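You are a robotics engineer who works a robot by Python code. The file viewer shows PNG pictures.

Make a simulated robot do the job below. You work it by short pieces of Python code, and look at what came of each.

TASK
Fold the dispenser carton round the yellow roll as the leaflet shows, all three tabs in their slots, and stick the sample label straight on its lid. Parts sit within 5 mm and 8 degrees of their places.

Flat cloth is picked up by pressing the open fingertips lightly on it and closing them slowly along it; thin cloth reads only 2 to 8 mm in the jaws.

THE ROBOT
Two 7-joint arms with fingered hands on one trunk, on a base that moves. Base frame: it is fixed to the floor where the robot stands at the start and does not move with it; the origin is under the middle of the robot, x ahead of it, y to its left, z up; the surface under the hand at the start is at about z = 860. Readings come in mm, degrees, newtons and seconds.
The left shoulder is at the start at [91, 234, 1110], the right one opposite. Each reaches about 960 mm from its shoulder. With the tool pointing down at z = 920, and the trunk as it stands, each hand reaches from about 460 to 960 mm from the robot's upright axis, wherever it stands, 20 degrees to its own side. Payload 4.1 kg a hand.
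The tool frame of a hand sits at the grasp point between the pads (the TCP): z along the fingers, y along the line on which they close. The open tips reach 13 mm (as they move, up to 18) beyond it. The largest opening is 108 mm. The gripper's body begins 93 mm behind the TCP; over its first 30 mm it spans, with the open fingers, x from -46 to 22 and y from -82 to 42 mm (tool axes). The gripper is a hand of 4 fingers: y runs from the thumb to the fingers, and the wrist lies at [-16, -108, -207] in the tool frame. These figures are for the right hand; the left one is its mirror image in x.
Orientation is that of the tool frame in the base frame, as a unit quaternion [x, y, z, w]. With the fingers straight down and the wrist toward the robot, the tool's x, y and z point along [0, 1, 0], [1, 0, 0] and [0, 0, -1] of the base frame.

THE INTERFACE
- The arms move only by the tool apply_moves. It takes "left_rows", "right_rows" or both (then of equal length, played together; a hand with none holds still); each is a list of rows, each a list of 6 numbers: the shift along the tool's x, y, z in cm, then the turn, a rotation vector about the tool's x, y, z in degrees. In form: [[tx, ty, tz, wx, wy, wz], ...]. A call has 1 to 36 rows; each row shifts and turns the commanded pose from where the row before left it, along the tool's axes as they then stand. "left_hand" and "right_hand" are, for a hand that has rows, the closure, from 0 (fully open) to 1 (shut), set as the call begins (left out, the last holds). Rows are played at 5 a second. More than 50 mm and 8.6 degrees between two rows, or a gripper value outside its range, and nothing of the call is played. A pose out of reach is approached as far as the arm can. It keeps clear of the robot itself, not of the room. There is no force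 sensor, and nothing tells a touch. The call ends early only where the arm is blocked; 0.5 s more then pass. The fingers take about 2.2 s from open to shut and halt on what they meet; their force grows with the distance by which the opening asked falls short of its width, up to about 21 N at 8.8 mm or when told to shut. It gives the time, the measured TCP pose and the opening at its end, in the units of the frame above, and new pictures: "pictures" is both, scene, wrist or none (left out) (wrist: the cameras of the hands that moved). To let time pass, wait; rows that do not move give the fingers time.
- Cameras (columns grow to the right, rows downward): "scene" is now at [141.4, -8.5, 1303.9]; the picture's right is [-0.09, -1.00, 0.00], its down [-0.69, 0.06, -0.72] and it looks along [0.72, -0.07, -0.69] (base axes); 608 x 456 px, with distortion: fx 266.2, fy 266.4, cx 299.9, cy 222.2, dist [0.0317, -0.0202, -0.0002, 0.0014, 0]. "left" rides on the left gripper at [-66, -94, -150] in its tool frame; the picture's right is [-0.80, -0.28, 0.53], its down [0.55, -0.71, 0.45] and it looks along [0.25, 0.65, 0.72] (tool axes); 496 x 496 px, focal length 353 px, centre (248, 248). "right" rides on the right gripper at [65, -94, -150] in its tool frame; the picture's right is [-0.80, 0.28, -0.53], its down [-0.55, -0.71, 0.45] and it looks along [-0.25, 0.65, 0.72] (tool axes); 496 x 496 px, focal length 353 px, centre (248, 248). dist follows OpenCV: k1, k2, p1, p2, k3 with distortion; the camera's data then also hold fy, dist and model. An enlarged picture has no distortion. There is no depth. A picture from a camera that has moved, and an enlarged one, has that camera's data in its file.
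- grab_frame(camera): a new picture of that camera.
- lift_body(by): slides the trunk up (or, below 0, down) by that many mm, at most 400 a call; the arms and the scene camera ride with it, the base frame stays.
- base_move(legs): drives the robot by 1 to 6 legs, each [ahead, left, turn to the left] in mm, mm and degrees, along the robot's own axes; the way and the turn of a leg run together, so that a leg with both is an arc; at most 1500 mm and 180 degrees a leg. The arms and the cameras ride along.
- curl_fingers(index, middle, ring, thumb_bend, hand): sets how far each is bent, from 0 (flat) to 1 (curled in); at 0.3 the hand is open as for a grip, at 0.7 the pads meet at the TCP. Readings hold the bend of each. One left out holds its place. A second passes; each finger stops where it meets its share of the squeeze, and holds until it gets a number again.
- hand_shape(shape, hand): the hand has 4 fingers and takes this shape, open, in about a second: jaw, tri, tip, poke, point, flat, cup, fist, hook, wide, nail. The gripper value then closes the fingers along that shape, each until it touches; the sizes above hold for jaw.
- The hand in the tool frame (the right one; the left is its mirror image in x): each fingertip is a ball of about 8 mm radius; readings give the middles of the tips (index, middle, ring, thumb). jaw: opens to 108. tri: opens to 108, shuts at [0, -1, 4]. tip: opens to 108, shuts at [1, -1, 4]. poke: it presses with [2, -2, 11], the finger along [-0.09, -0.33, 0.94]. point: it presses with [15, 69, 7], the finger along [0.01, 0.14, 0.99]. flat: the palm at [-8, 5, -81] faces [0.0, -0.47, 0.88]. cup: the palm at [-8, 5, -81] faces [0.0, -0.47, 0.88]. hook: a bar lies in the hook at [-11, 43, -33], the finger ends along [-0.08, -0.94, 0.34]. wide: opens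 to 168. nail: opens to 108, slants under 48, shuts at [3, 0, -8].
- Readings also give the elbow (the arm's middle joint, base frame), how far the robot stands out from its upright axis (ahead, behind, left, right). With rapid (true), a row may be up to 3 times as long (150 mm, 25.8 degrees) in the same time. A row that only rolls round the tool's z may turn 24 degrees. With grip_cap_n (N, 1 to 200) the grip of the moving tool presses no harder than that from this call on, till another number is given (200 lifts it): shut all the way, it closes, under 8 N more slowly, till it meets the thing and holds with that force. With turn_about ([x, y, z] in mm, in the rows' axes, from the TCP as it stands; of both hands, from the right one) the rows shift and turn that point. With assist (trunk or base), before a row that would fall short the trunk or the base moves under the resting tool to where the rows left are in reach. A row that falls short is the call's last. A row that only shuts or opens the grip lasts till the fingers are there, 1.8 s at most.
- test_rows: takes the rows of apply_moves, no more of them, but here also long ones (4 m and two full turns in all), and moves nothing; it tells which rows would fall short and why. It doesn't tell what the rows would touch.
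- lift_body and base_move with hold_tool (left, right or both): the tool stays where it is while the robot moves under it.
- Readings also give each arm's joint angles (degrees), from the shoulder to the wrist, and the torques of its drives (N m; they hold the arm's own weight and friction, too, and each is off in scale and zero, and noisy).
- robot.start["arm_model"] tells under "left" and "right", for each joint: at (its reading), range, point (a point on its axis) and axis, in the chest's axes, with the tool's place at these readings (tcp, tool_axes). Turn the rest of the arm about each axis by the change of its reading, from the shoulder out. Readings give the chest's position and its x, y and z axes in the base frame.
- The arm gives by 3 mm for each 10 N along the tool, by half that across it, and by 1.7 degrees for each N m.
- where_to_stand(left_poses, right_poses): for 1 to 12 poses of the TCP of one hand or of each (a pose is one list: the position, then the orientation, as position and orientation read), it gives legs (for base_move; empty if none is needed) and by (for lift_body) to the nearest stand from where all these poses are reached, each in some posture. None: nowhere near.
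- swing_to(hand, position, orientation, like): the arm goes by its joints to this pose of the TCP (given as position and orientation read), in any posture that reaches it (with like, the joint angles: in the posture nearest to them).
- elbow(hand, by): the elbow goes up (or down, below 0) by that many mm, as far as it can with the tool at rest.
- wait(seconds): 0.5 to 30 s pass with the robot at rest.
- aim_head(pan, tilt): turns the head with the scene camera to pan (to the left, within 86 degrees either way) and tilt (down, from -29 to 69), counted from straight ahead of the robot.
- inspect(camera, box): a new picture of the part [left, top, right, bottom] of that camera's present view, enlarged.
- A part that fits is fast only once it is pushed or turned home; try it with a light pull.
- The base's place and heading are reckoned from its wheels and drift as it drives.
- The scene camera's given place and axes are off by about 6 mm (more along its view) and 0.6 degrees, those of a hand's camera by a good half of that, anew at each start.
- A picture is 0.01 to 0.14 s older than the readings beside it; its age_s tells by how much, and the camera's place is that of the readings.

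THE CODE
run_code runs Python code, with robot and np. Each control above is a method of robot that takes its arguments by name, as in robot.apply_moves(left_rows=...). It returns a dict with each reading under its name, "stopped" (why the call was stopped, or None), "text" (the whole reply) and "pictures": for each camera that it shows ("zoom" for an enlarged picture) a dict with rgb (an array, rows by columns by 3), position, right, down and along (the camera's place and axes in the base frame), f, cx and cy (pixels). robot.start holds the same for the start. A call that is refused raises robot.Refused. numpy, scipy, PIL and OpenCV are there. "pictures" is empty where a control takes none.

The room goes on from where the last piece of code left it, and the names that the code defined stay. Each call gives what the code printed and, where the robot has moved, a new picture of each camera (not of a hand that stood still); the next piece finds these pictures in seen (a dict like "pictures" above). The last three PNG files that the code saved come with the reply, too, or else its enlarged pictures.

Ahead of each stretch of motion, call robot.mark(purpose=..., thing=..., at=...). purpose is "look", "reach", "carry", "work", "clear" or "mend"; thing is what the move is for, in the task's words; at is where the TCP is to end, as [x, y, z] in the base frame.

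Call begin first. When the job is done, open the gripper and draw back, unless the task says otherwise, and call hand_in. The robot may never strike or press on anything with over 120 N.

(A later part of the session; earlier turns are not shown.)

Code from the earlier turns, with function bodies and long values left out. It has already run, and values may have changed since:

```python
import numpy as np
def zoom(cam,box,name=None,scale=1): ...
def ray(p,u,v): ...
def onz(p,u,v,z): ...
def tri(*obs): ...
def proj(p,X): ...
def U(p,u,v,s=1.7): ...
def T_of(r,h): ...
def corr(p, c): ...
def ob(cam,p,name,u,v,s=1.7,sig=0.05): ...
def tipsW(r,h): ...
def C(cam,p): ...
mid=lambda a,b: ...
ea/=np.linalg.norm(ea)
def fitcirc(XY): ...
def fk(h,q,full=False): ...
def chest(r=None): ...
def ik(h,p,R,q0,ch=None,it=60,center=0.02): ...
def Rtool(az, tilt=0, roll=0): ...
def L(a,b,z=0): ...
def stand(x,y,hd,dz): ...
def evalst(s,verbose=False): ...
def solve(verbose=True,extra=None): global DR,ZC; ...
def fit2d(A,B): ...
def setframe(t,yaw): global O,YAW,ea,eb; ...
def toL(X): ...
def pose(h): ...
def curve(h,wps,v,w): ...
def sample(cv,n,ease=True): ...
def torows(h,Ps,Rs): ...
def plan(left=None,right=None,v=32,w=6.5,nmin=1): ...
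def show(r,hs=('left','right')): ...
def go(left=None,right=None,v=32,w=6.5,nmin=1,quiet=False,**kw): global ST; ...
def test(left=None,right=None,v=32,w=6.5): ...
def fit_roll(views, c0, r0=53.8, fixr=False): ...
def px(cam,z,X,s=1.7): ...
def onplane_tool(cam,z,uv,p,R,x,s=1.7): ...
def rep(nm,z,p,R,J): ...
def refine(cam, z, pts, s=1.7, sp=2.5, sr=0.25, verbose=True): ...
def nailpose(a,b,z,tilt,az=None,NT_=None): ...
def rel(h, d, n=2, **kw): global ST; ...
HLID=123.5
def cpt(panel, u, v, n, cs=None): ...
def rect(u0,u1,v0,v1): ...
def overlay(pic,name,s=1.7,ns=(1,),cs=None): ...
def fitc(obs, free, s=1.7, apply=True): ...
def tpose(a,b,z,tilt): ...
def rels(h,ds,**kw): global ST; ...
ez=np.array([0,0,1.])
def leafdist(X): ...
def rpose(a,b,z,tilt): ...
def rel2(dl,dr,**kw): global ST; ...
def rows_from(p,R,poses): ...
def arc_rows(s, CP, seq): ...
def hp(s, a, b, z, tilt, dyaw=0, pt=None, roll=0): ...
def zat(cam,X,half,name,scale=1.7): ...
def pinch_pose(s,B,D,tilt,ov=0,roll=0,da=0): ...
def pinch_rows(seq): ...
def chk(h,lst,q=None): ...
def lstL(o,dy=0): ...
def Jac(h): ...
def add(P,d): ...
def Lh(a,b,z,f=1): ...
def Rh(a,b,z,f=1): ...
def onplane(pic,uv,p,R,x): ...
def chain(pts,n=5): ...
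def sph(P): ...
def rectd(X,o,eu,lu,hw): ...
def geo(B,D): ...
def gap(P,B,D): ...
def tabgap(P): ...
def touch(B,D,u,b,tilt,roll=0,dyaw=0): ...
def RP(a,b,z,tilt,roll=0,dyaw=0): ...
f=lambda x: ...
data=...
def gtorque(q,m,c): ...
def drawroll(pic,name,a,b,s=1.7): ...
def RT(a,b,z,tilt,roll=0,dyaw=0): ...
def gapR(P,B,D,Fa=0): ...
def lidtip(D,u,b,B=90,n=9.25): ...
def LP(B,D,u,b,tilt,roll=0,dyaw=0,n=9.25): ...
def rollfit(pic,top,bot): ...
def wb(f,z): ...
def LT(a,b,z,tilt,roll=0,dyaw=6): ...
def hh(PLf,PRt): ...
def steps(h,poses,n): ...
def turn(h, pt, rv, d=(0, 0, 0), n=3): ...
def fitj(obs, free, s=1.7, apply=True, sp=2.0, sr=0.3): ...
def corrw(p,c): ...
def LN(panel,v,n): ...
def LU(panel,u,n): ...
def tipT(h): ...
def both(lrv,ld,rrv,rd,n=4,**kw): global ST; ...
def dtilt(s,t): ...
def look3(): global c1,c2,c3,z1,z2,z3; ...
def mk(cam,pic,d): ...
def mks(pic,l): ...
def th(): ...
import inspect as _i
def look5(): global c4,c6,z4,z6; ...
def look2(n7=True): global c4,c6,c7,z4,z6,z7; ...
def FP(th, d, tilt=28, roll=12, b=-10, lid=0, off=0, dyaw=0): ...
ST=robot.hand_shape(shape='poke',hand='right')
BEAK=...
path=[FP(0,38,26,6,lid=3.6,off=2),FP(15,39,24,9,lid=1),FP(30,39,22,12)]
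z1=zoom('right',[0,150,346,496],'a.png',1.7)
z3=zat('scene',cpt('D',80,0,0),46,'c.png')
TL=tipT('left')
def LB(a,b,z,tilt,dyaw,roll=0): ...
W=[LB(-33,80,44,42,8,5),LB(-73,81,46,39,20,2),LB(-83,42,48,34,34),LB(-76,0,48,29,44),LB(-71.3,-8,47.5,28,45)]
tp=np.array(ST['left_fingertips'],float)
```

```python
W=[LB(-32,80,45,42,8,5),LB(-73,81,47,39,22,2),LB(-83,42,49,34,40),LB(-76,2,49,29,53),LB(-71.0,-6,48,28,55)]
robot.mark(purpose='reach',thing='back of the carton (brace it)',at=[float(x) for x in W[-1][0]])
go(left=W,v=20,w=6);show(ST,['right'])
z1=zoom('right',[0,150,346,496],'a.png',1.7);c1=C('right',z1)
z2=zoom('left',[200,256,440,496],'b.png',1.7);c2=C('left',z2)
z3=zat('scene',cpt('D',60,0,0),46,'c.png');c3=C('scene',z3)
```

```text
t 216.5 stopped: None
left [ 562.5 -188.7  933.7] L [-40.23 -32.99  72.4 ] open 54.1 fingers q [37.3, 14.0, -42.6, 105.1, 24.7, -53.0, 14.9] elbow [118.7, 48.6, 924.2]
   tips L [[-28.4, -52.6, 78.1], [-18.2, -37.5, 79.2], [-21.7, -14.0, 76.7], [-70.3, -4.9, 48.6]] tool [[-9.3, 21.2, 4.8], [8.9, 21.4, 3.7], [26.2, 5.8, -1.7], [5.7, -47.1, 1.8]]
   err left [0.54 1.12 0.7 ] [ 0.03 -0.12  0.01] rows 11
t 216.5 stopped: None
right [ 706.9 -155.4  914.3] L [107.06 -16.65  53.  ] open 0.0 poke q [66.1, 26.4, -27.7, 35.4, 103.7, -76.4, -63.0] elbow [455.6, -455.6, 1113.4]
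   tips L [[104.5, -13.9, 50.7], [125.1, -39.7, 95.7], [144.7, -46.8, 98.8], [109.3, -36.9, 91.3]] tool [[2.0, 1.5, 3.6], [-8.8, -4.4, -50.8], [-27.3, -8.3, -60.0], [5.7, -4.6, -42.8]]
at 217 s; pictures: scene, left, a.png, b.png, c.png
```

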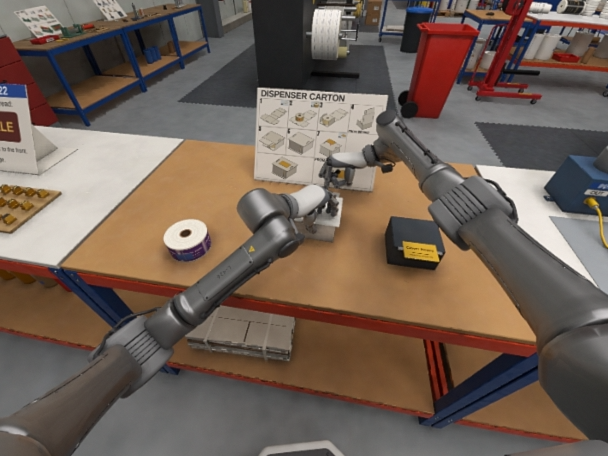

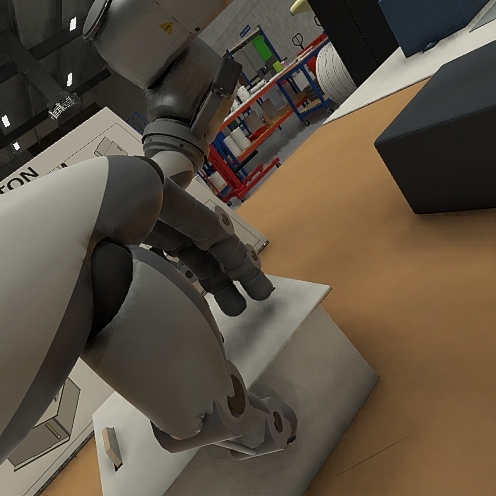

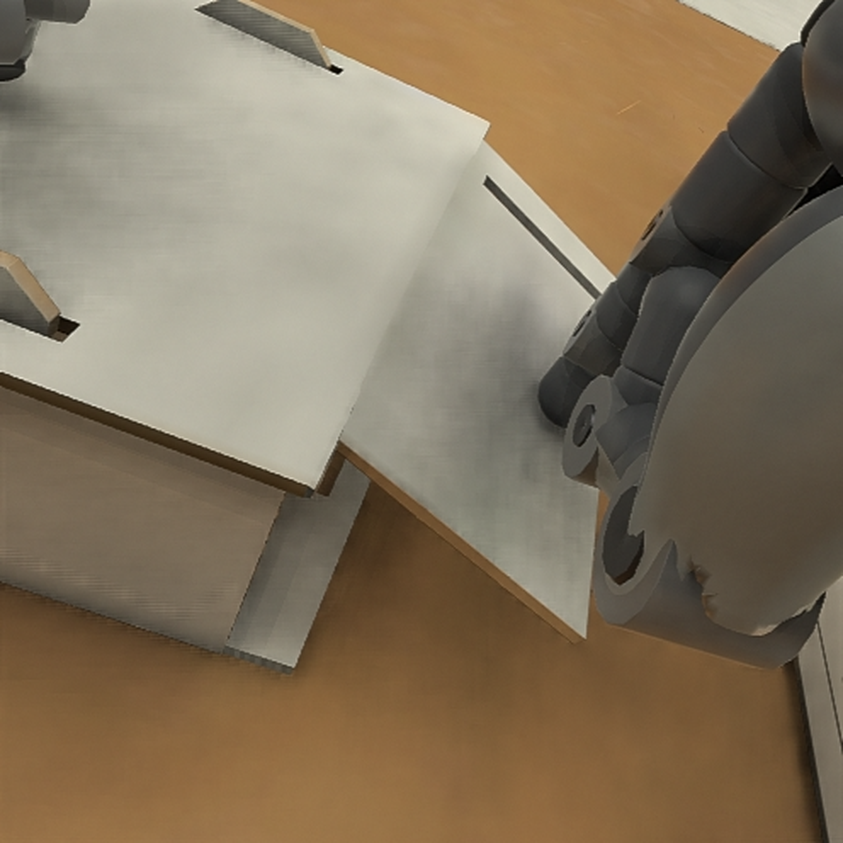

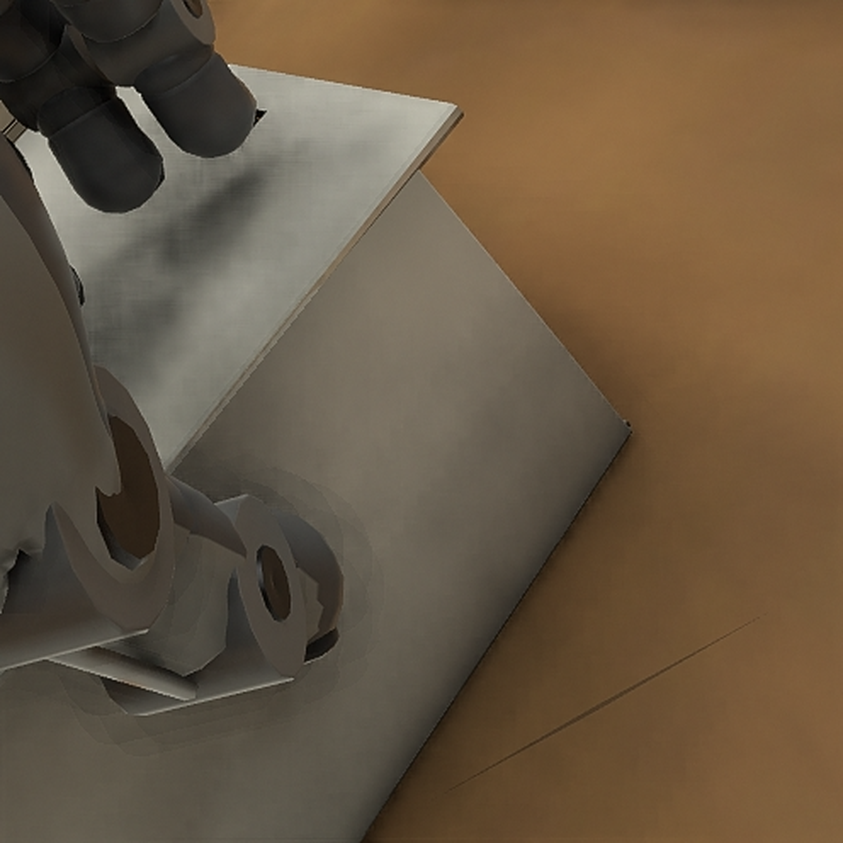

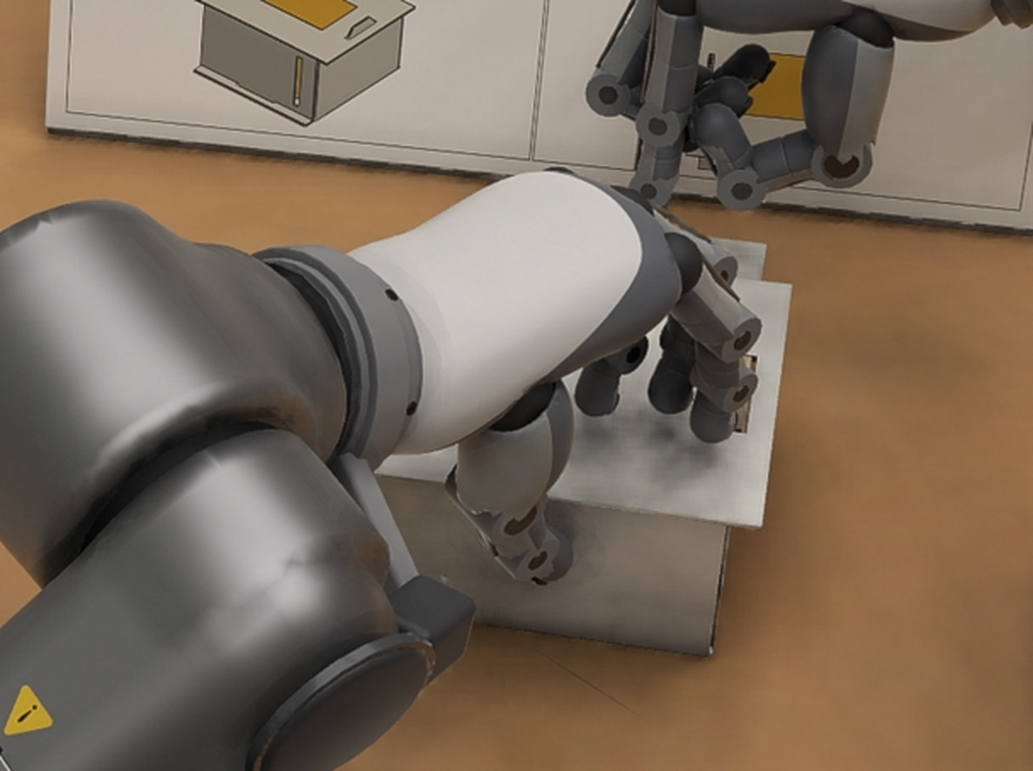

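```python
obs=[('right',c1,('D',HLID,-71.9,-1),(313,488)),('right',c1,('D',HLID,71.9,-1),(489,124)),('right',c1,('F',59,-60.7,-1),(587,637)),('right',c1,('base',71.5,-61,1),(297,664)),
     ('right',c1,('D',81.6,-63.3,-1),(60,342)),('right',c1,('D',81.6,-58.7,-1),(80,324)),('right',c1,('D',81.6,63.3,-1),(344,69)),('right',c1,('D',41.8,58.7,-1),(195,11)),
     ('left',c2,('D',0,-71.9,-1),(455,103)),('left',c2,('B',0,-61,-1),(632,429)),('left',c2,LN('D',-71.9,-1),(230,65)),
     ('scene',c3,('D',0,-71.9,-1),(762,525)),('scene',c3,('D',HLID,-71.9,-1),(792,285)),('scene',c3,('B',0,-61,-1),(712,655))]
cc=fitj(obs,['x','y','yaw','B','D','F'])
print(np.round(toL(tipsW(ST,'right'))[0],1),np.round(toL(tipsW(ST,'left'))[3],1))
IDX=np.array(ST['right_fingertips'][0],float);BEAK[0,:3]=IDX
path=[FP(45,39,19,12),FP(58,37,17,13),FP(70,32,15,14),FP(78,27,15,14)]
print(FP.info)
```

```text
{'x': (599.86, 1.44), 'y': (-150.88, 1.26), 'yaw': (6.69, 0.19), 'B': (89.99, 0.25), 'D': (90.73, 0.24), 'F': (24.09, 0.37)}
res [0.  0.3 0.2 0.1 0.2 0.1 0.4 0.3 0.1 0.  0.1 0.2 0.2 0.6]
{'left': array([-0.49, -0.72, -0.5 ,  0.09,  0.09,  0.07]), 'right': array([ 1.35, -0.43, -1.51,  0.04,  0.22,  0.06]), 'scene': array([-0.2 ,  0.29, -0.2 ,  0.12,  0.11,  0.01])}
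[103.3 -14.2  50.7] [-71.6  -5.1  48.6]
(0, np.float64(27.0), array([ 77.2, -10. ,  38.1]), np.float64(30.1))
at 217 s; pictures: none, as the robot has not moved
```

```python
robot.mark(purpose='work',thing='front flap of the carton',at=[float(x) for x in path[-1][0]])
go(right=path,v=5,w=3);show(ST,['left'])
z1=zoom('right',[0,170,300,470],'a.png',1.7);c1=C('right',z1)
z5=zat('right',L(66,-40,8),50,'b.png');c5=C('right',z5)
z3=zat('scene',cpt('D',60,0,0),46,'c.png');c3=C('scene',z3)
```

```text
t 218.4 stopped: None
right [ 681.7 -153.4  900.6] L [ 80.99 -12.03  39.3 ] open 0.0 poke q [63.7, 28.3, -34.4, 45.7, 102.1, -75.5, -53.4] elbow [453.3, -470.7, 1102.6]
   tips L [[78.9, -7.2, 37.5], [101.2, -29.4, 83.6], [121.1, -35.5, 86.8], [85.3, -27.5, 79.6]] tool [[1.6, 4.1, 3.4], [-8.8, -4.4, -50.8], [-27.3, -8.3, -60.0], [5.7, -4.6, -42.8]]
   err right [ 1.1   0.48 -1.28] [-0.02  0.09  0.07] rows 8
t 218.4 stopped: None
left [ 561.  -188.6  933.9] L [-42.99 -32.93  72.6 ] open 54.6 fingers q [37.1, 13.9, -42.6, 105.3, 24.6, -53.4, 15.2] elbow [115.0, 53.6, 923.7]
   tips L [[-31.1, -52.6, 78.2], [-21.0, -37.5, 79.3], [-24.4, -13.9, 76.8], [-73.2, -4.9, 49.1]] tool [[-9.3, 21.2, 4.8], [8.9, 21.4, 3.7], [26.2, 5.8, -1.7], [5.7, -47.1, 1.8]]
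at 218 s; pictures: scene, right, a.png, b.png, c.png
```

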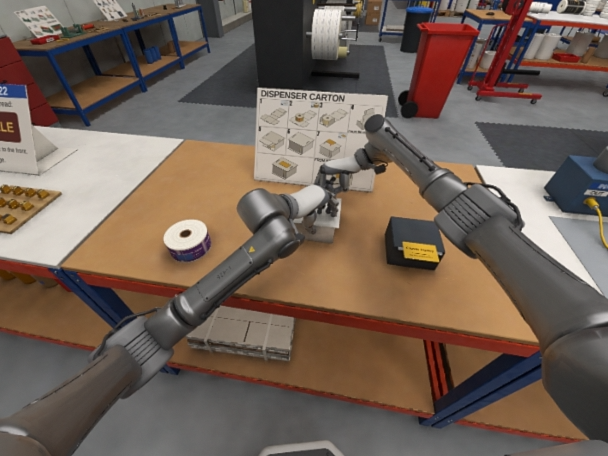

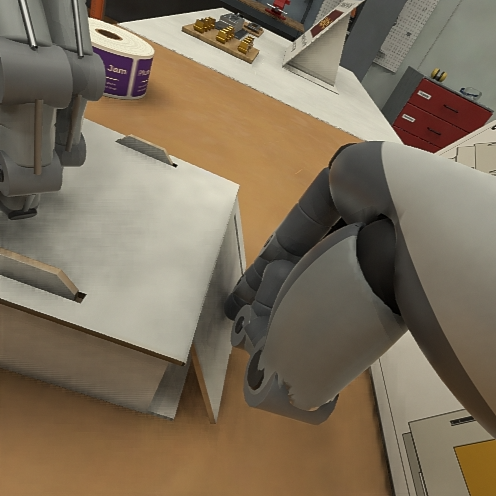

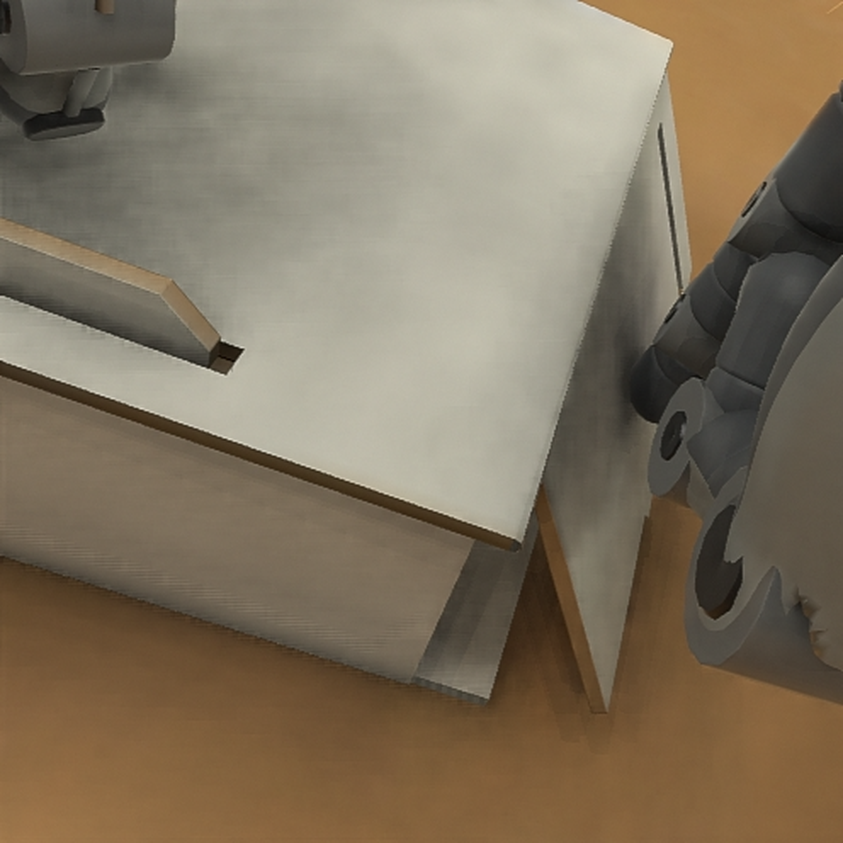

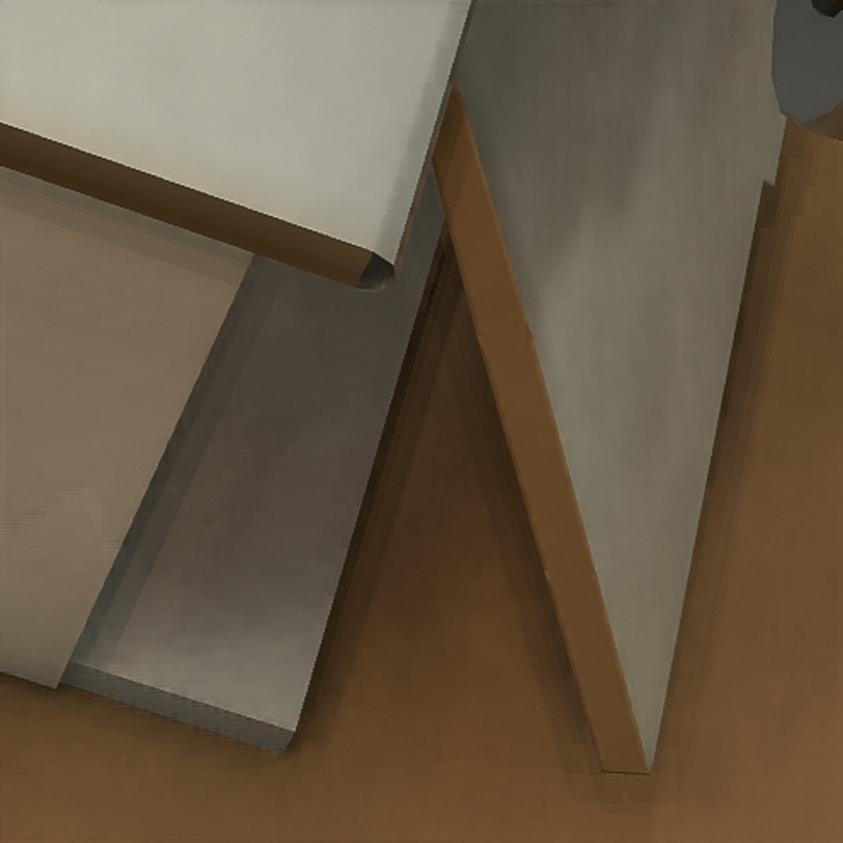

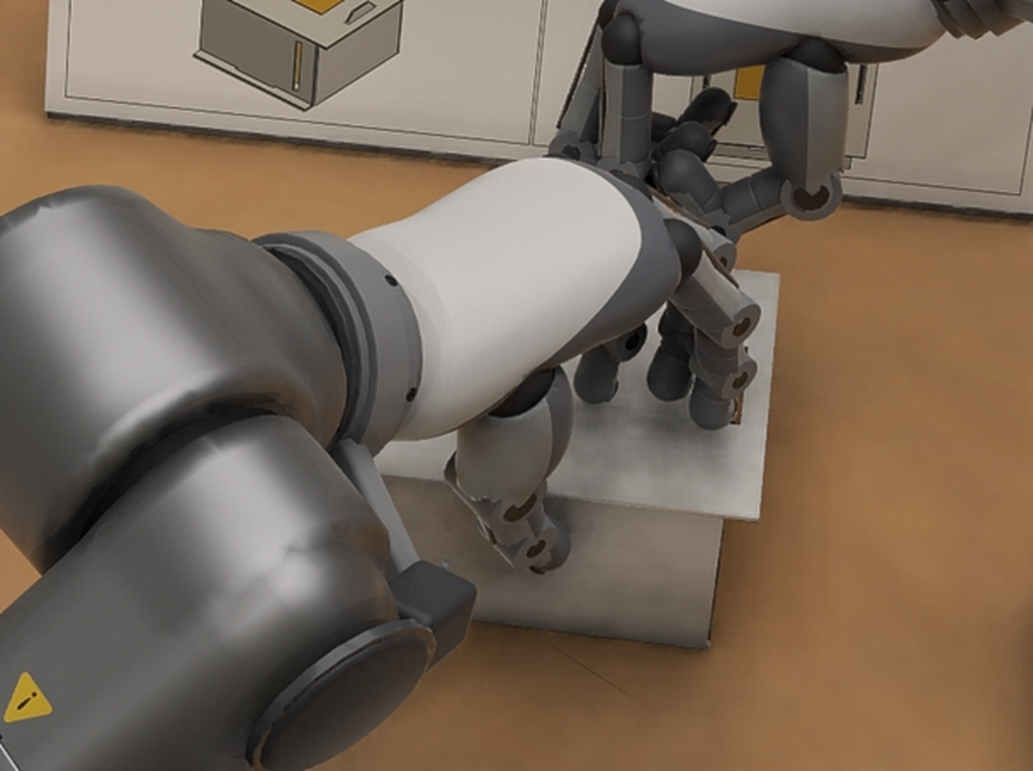

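```python
obs=[('right',c5,('D',HLID,-71.9,-1),(376,252)),('right',c1,('D',HLID,71.9,-1),(671,43)),('right',c5,('F',59,-60.7,-1),(651,773)),('right',c5,('F',59,-60.7,1),(603,771)),('right',c5,('base',71.5,-61,1),(297,731)),
     ('right',c5,('F',59,-18,-1),(764,180)),('right',c5,('F',62,-18,-1),(775,186)),('right',c5,('R',0,58.3,-1),(57,688)),
     ('right',c1,('D',81.6,-63.3,-1),(226,374)),('right',c1,('D',81.6,-58.7,-1),(245,347)),('right',c1,('R',70.7,11,-1),(161,295)),('right',c1,('R',70.7,11,1),(174,280)),
     ('scene',c3,('D',0,-71.9,-1),(758,518)),('scene',c3,('D',HLID,-71.9,-1),(780,273)),('scene',c3,('B',0,-61,-1),(709,647))]
cc=fitj(obs,['x','y','yaw','B','D','F','R'])
print(np.round(toL(tipsW(ST,'right'))[0],1),np.round(toL(tipsW(ST,'left'))[3],1))
print(np.round(toL(cpt('F',62,0,1)),1),np.round(toL(cpt('F',0,0,0)),1))
overlay(corrw(c5,cc['right']),'b.png',ns=(1,-1))
```

```text
{'x': (594.9, 1.68), 'y': (-149.81, 1.51), 'yaw': (8.25, 0.22), 'B': (89.53, 0.18), 'D': (91.05, 0.26), 'F': (61.79, 0.32), 'R': (89.79, 0.25)}
res [0.5 0.7 0.1 0.2 0.1 1.7 0.3 0.2 0.2 0.4 0.2 0.2 0.5 0.4 0.6]
{'right': array([ 0.06, -0.51, -1.66,  0.37, -0.29,  0.14]), 'scene': array([-0.01,  0.13, -0.22,  0.08,  0.11, -0.  ])}
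[ 83.4 -11.1  37.5] [-68.6  -4.6  49.1]
[89.6  0.   5.8] [62.   0.  61.3]
at 218 s; pictures: b.png
```

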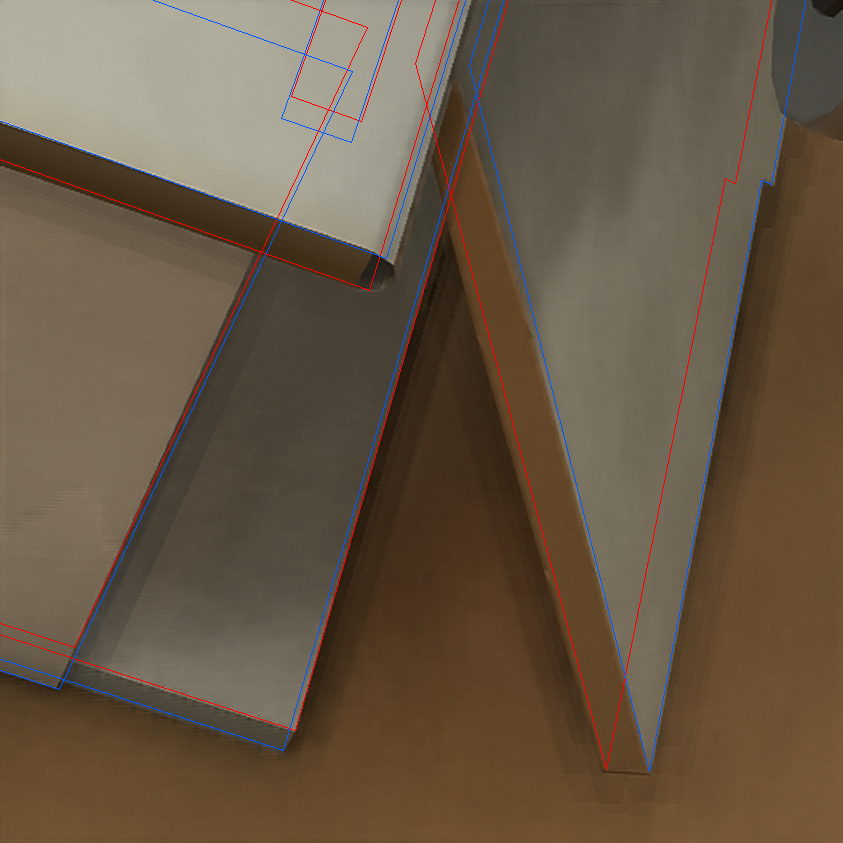

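```python
IDX=np.array(ST['right_fingertips'][0],float);BEAK[0,:3]=IDX
path=[FP(70,30,15,14,lid=-.8,off=-2,b=-8),FP(78,27,15,14,lid=-.8,off=-2.5,b=-7),FP(80,21,15,14,lid=-.8,off=-3,b=-7)]
print([np.round(toL(P[0]+P[1]@IDX),1) for P in path])
go(right=path,v=2.5,w=3);show(ST,['left'])
z1=zoom('right',[0,170,300,470],'a.png',1.7);c1=C('right',z1)
z5=zat('right',L(66,-45,18),50,'b.png');c5=C('right',z5)
z3=zat('scene',cpt('D',60,0,0),46,'c.png');c3=C('scene',z3)
```

```text
[array([78.7, -8. , 34.9]), array([73.9, -7. , 35.6]), array([71.5, -7. , 41.1])]
t 220.6 stopped: None
right [ 668.1 -152.9  903.9] L [ 72.   -13.56  42.6 ] open 0.0 poke q [62.0, 29.4, -34.6, 51.3, 101.8, -75.2, -50.7] elbow [451.7, -487.0, 1092.7]
   tips L [[69.9, -8.7, 40.8], [92.0, -31.0, 87.0], [111.8, -37.2, 90.2], [76.1, -29.0, 83.0]] tool [[1.6, 4.1, 3.4], [-8.8, -4.4, -50.8], [-27.3, -8.3, -60.0], [5.7, -4.6, -42.8]]
   err right [-1.35 -1.93 -0.26] [-0.09 -0.08 -0.22] rows 9
t 220.6 stopped: None
left [ 560.5 -189.   933.5] L [-39.67 -33.85  72.2 ] open 56.2 fingers q [37.2, 13.8, -42.6, 105.3, 24.4, -53.9, 15.5] elbow [114.8, 52.5, 926.5]
   tips L [[-28.2, -53.8, 77.8], [-17.7, -38.9, 78.8], [-20.6, -15.3, 76.3], [-71.3, -5.0, 48.1]] tool [[-9.3, 21.2, 4.8], [8.9, 21.4, 3.7], [26.2, 5.8, -1.7], [4.6, -48.9, 1.7]]
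at 221 s; pictures: scene, right, a.png, b.png, c.png
```

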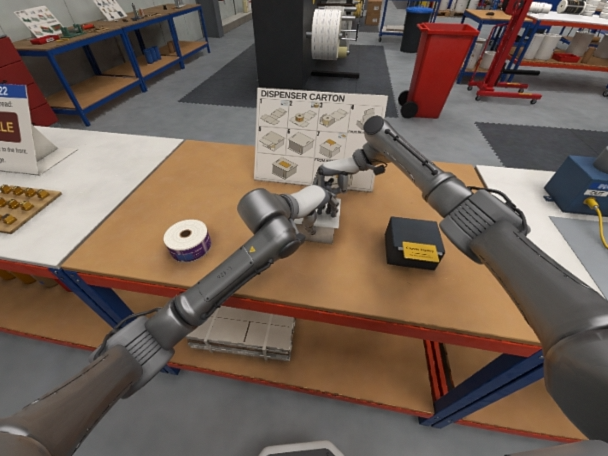

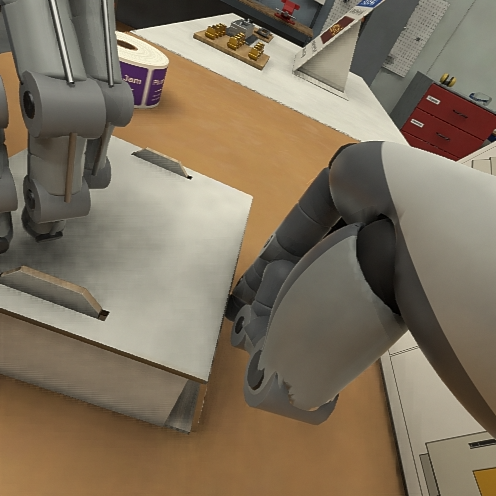

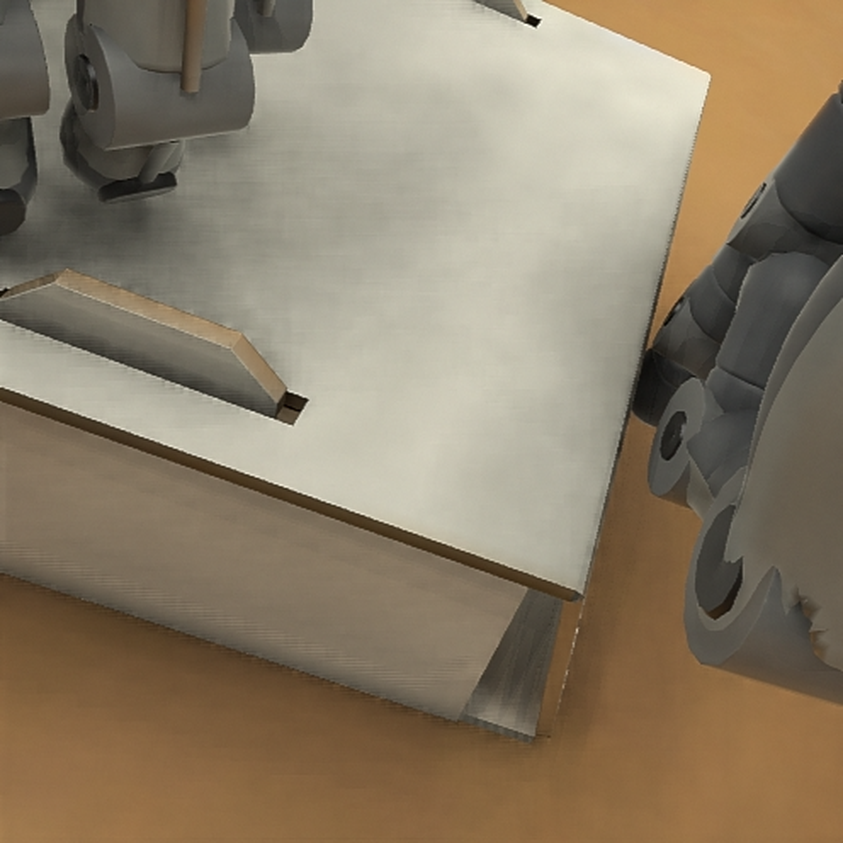

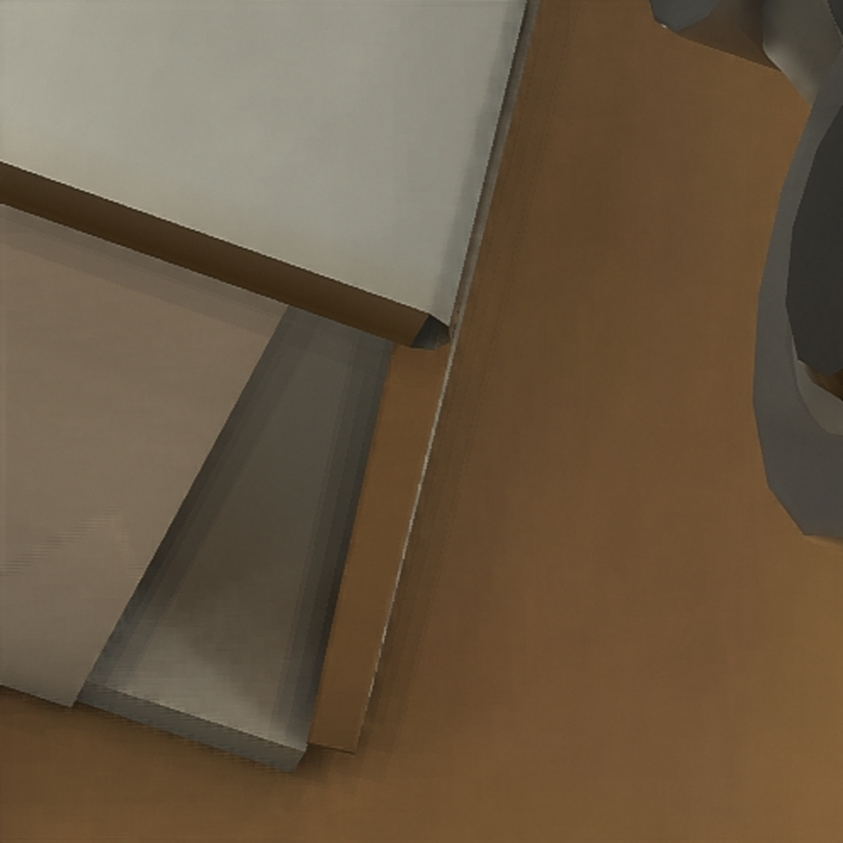

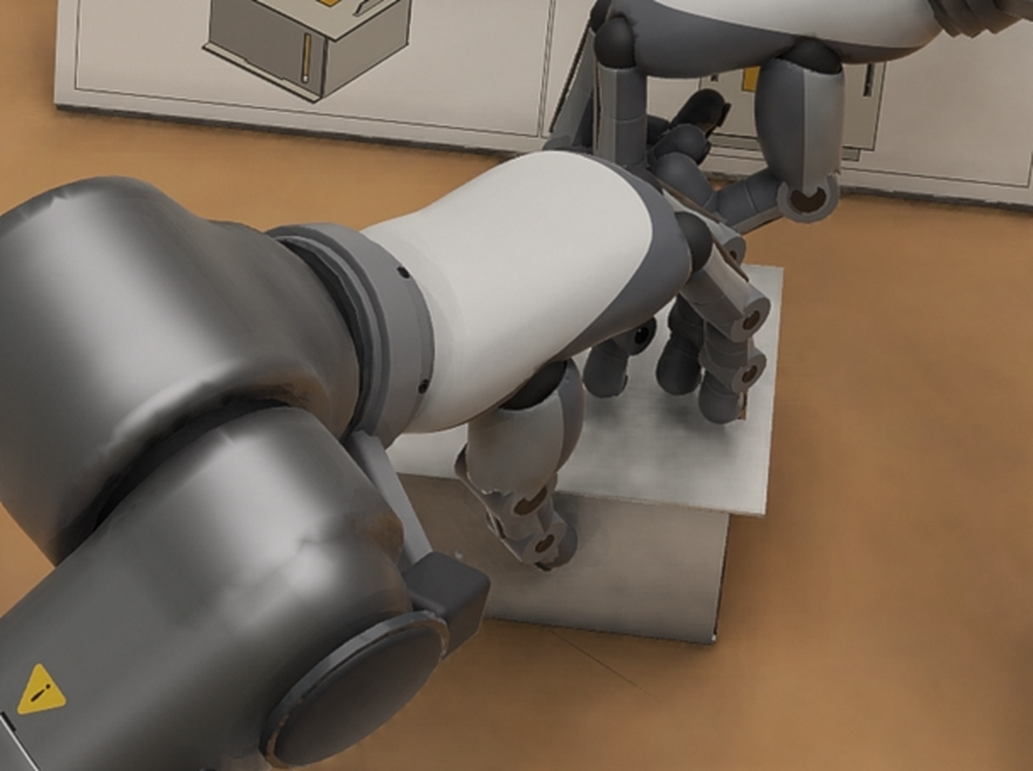

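```python
obs=[('right',c5,('D',HLID,-71.9,-1),(431,313)),('right',c5,('D',HLID,-71.9,1),(412,347)),('right',c1,('D',HLID,71.9,-1),(709,73)),('right',c5,('F',59,-60.7,-1),(357,753)),('right',c5,('F',59,-60.7,1),(309,744)),('right',c5,('base',71.5,-61,1),(306,750)),('right',c5,('base',71.5,-61,-1),(293,770)),
     ('right',c5,('R',0,58.3,-1),(73,708)),('right',c5,LN('R',58.3,-1),(290,305)),
     ('right',c1,('D',81.6,-63.3,-1),(292,426)),('right',c1,('D',81.6,-58.7,-1),(309,398)),('right',c1,('R',70.7,11,-1),(231,348)),('right',c1,('R',70.7,11,1),(242,333)),('right',c1,('R',70.7,-11,-1),(52,282)),
     ('scene',c3,('D',0,-71.9,-1),(765,513)),('scene',c3,('D',HLID,-71.9,-1),(784,268)),('scene',c3,('B',0,-61,-1),(714,641))]
cc=fitj(obs,['x','y','yaw','B','D','F','R'])
print(np.round(toL(tipsW(ST,'right'))[0],1),np.round(toL(tipsW(ST,'left'))[3],1))
print(np.round(toL(cpt('F',62,0,1)),1),np.round(toL(cpt('F',0,0,0)),1))
overlay(corrw(c5,cc['right']),'b.png',ns=(1,-1))
print(ST['right_joint torques'],ST['left_joint torques'])
```

```text
{'x': (593.15, 1.69), 'y': (-148.3, 1.54), 'yaw': (8.71, 0.21), 'B': (89.53, 0.16), 'D': (90.81, 0.22), 'F': (79.11, 0.29), 'R': (90.25, 0.22)}
res [0.4 0.3 0.5 0.4 0.5 0.1 0.1 0.1 0.2 0.6 0.7 0.1 0.2 0.1 0.2 0.1 0.4]
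{'right': array([ 1.15, -1.13, -1.33,  0.18, -0.01,  0.04]), 'scene': array([-0.28,  0.27, -0.03,  0.08,  0.07,  0.06])}
[ 71.4 -11.   40.8] [-69.8  -6.2  48.1]
[72.1 -0.   0.6] [62.  -0.  61.8]
[26.69, 6.32, 7.77, 7.78, 1.67, -0.93, 0.12] [19.38, -0.66, 8.17, 6.68, -1.52, 1.41, -0.12]
at 221 s; pictures: b.png
```

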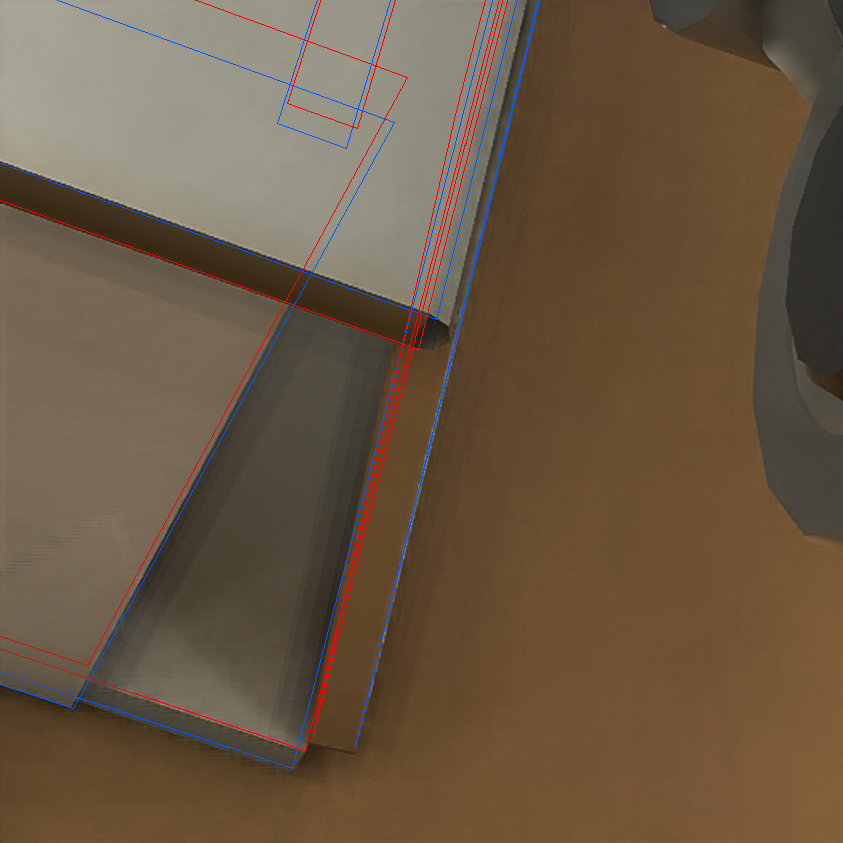

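```python
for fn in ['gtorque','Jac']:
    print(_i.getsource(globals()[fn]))
print(type(data), len(data) if hasattr(data,'__len__') else None)
try: print(data[:2])
except Exception as e: print(e)
z5b=zat('right',L(70,-58,3),20,'a.png');z6=zat('right',L(15,-61,66),30,'b.png');c6=C('right',z6)
z2=zoom('left',[200,256,440,496],'c.png',1.7);c2=C('left',z2)
```

```text
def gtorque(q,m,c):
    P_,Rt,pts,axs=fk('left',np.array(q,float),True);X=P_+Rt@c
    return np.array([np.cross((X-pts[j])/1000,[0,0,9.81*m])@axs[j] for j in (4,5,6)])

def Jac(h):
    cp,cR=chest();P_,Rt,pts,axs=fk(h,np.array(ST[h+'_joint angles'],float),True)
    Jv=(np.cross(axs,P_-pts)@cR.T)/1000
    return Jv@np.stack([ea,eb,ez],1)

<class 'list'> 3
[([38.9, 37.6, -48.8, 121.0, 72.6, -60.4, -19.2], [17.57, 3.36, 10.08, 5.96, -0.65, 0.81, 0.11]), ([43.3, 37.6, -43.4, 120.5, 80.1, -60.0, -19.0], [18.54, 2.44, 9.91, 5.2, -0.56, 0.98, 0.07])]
at 221 s; pictures: a.png, b.png, c.png
```

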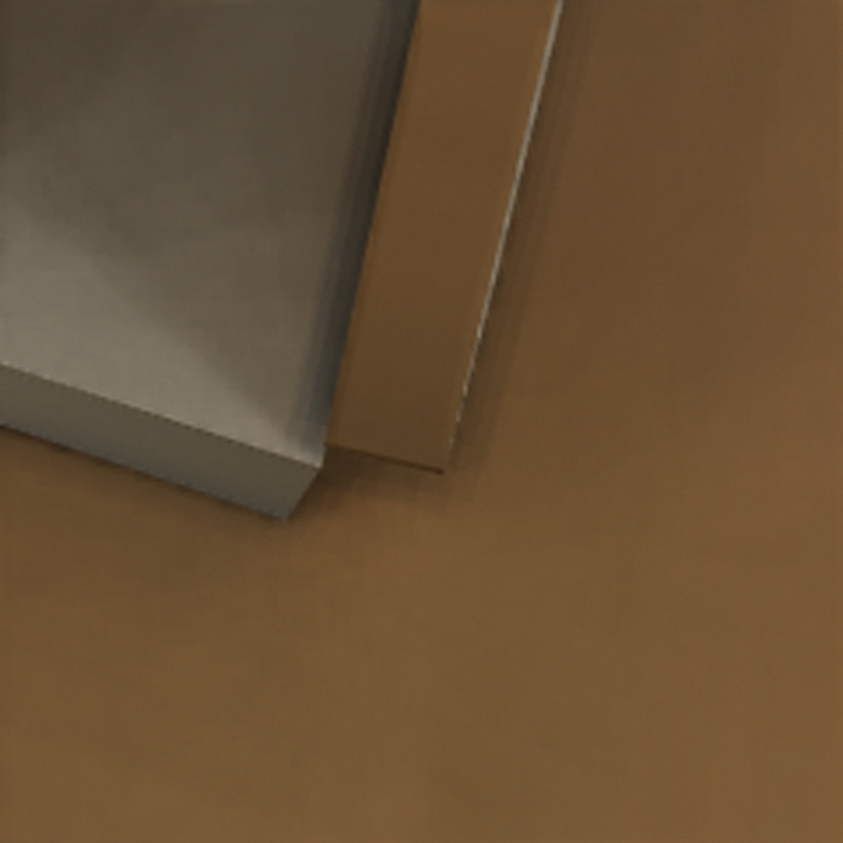

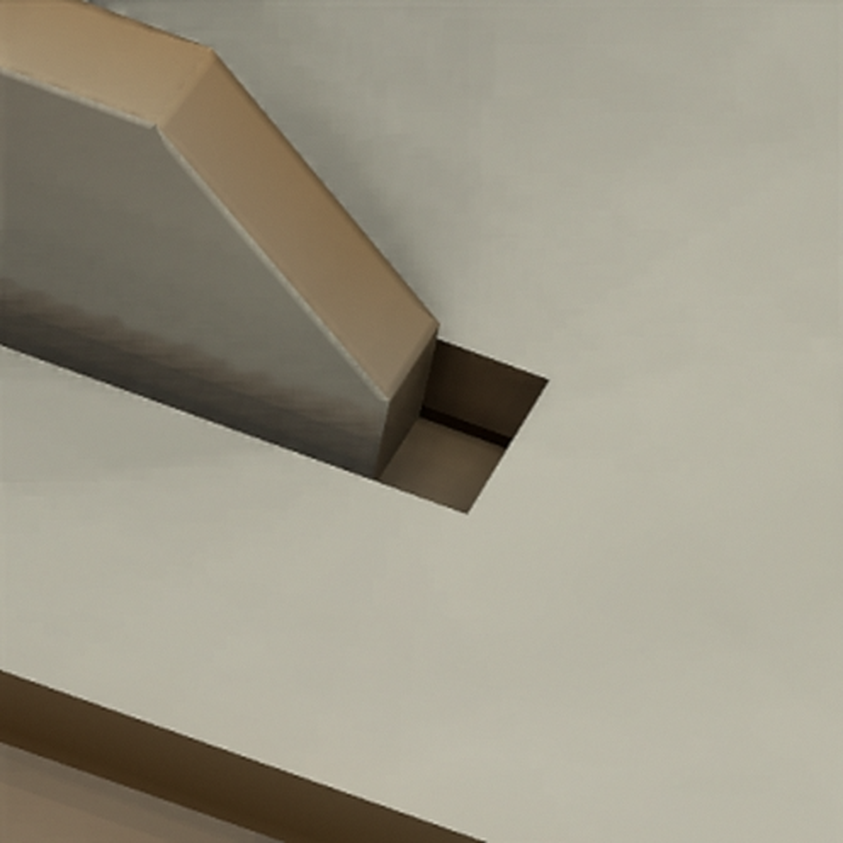

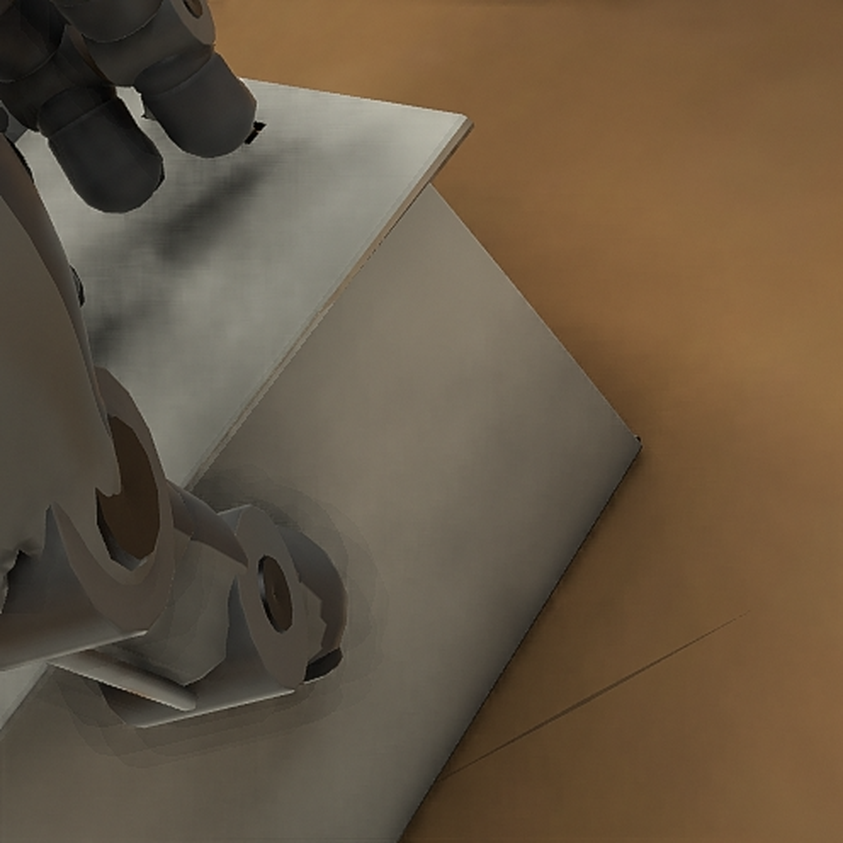

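```python
rel2(None,[-1.0*ea+0.2*ez,-1.0*ea+0.8*ez]+[-0.5*ea+1.5*ez]*4);show(ST,['left']);print(ST['right_joint torques'],ST['left_joint torques'])
z1=zoom('right',[0,170,300,470],'a.png',1.7);c1=C('right',z1)
z5=zat('right',L(66,-55,30),50,'b.png');c5=C('right',z5)
z3=zat('scene',cpt('D',60,0,0),46,'c.png');c3=C('scene',z3)
```

```text
t 222.1 stopped: None
right [ 666.8 -154.1  911.1] L [ 71.92 -16.88  49.8 ] open 0.0 poke q [61.5, 30.3, -34.5, 53.8, 101.7, -75.2, -49.3] elbow [451.1, -491.5, 1093.2]
   tips L [[69.9, -12.0, 48.0], [91.6, -34.3, 94.3], [111.4, -40.7, 97.6], [75.7, -32.3, 90.2]] tool [[1.6, 4.1, 3.4], [-8.8, -4.4, -50.8], [-27.3, -8.3, -60.0], [5.7, -4.6, -42.8]]
t 222.1 stopped: None
left [ 559.1 -189.9  934.6] L [-39.96 -35.96  73.3 ] open 56.7 fingers q [37.1, 13.7, -42.6, 105.5, 24.1, -54.3, 15.8] elbow [114.8, 52.5, 926.5]
   tips L [[-28.6, -55.9, 78.8], [-18.0, -41.1, 79.8], [-20.8, -17.5, 77.3], [-71.8, -5.3, 48.6]] tool [[-9.3, 21.2, 4.8], [8.9, 21.4, 3.7], [26.2, 5.8, -1.7], [5.8, -50.3, 1.8]]
[25.14, 5.71, 7.48, 8.86, 2.14, -1.62, 0.3] [19.99, -1.15, 9.64, 5.1, -2.5, 1.69, -0.37]
at 222 s; pictures: scene, right, a.png, b.png, c.png
```

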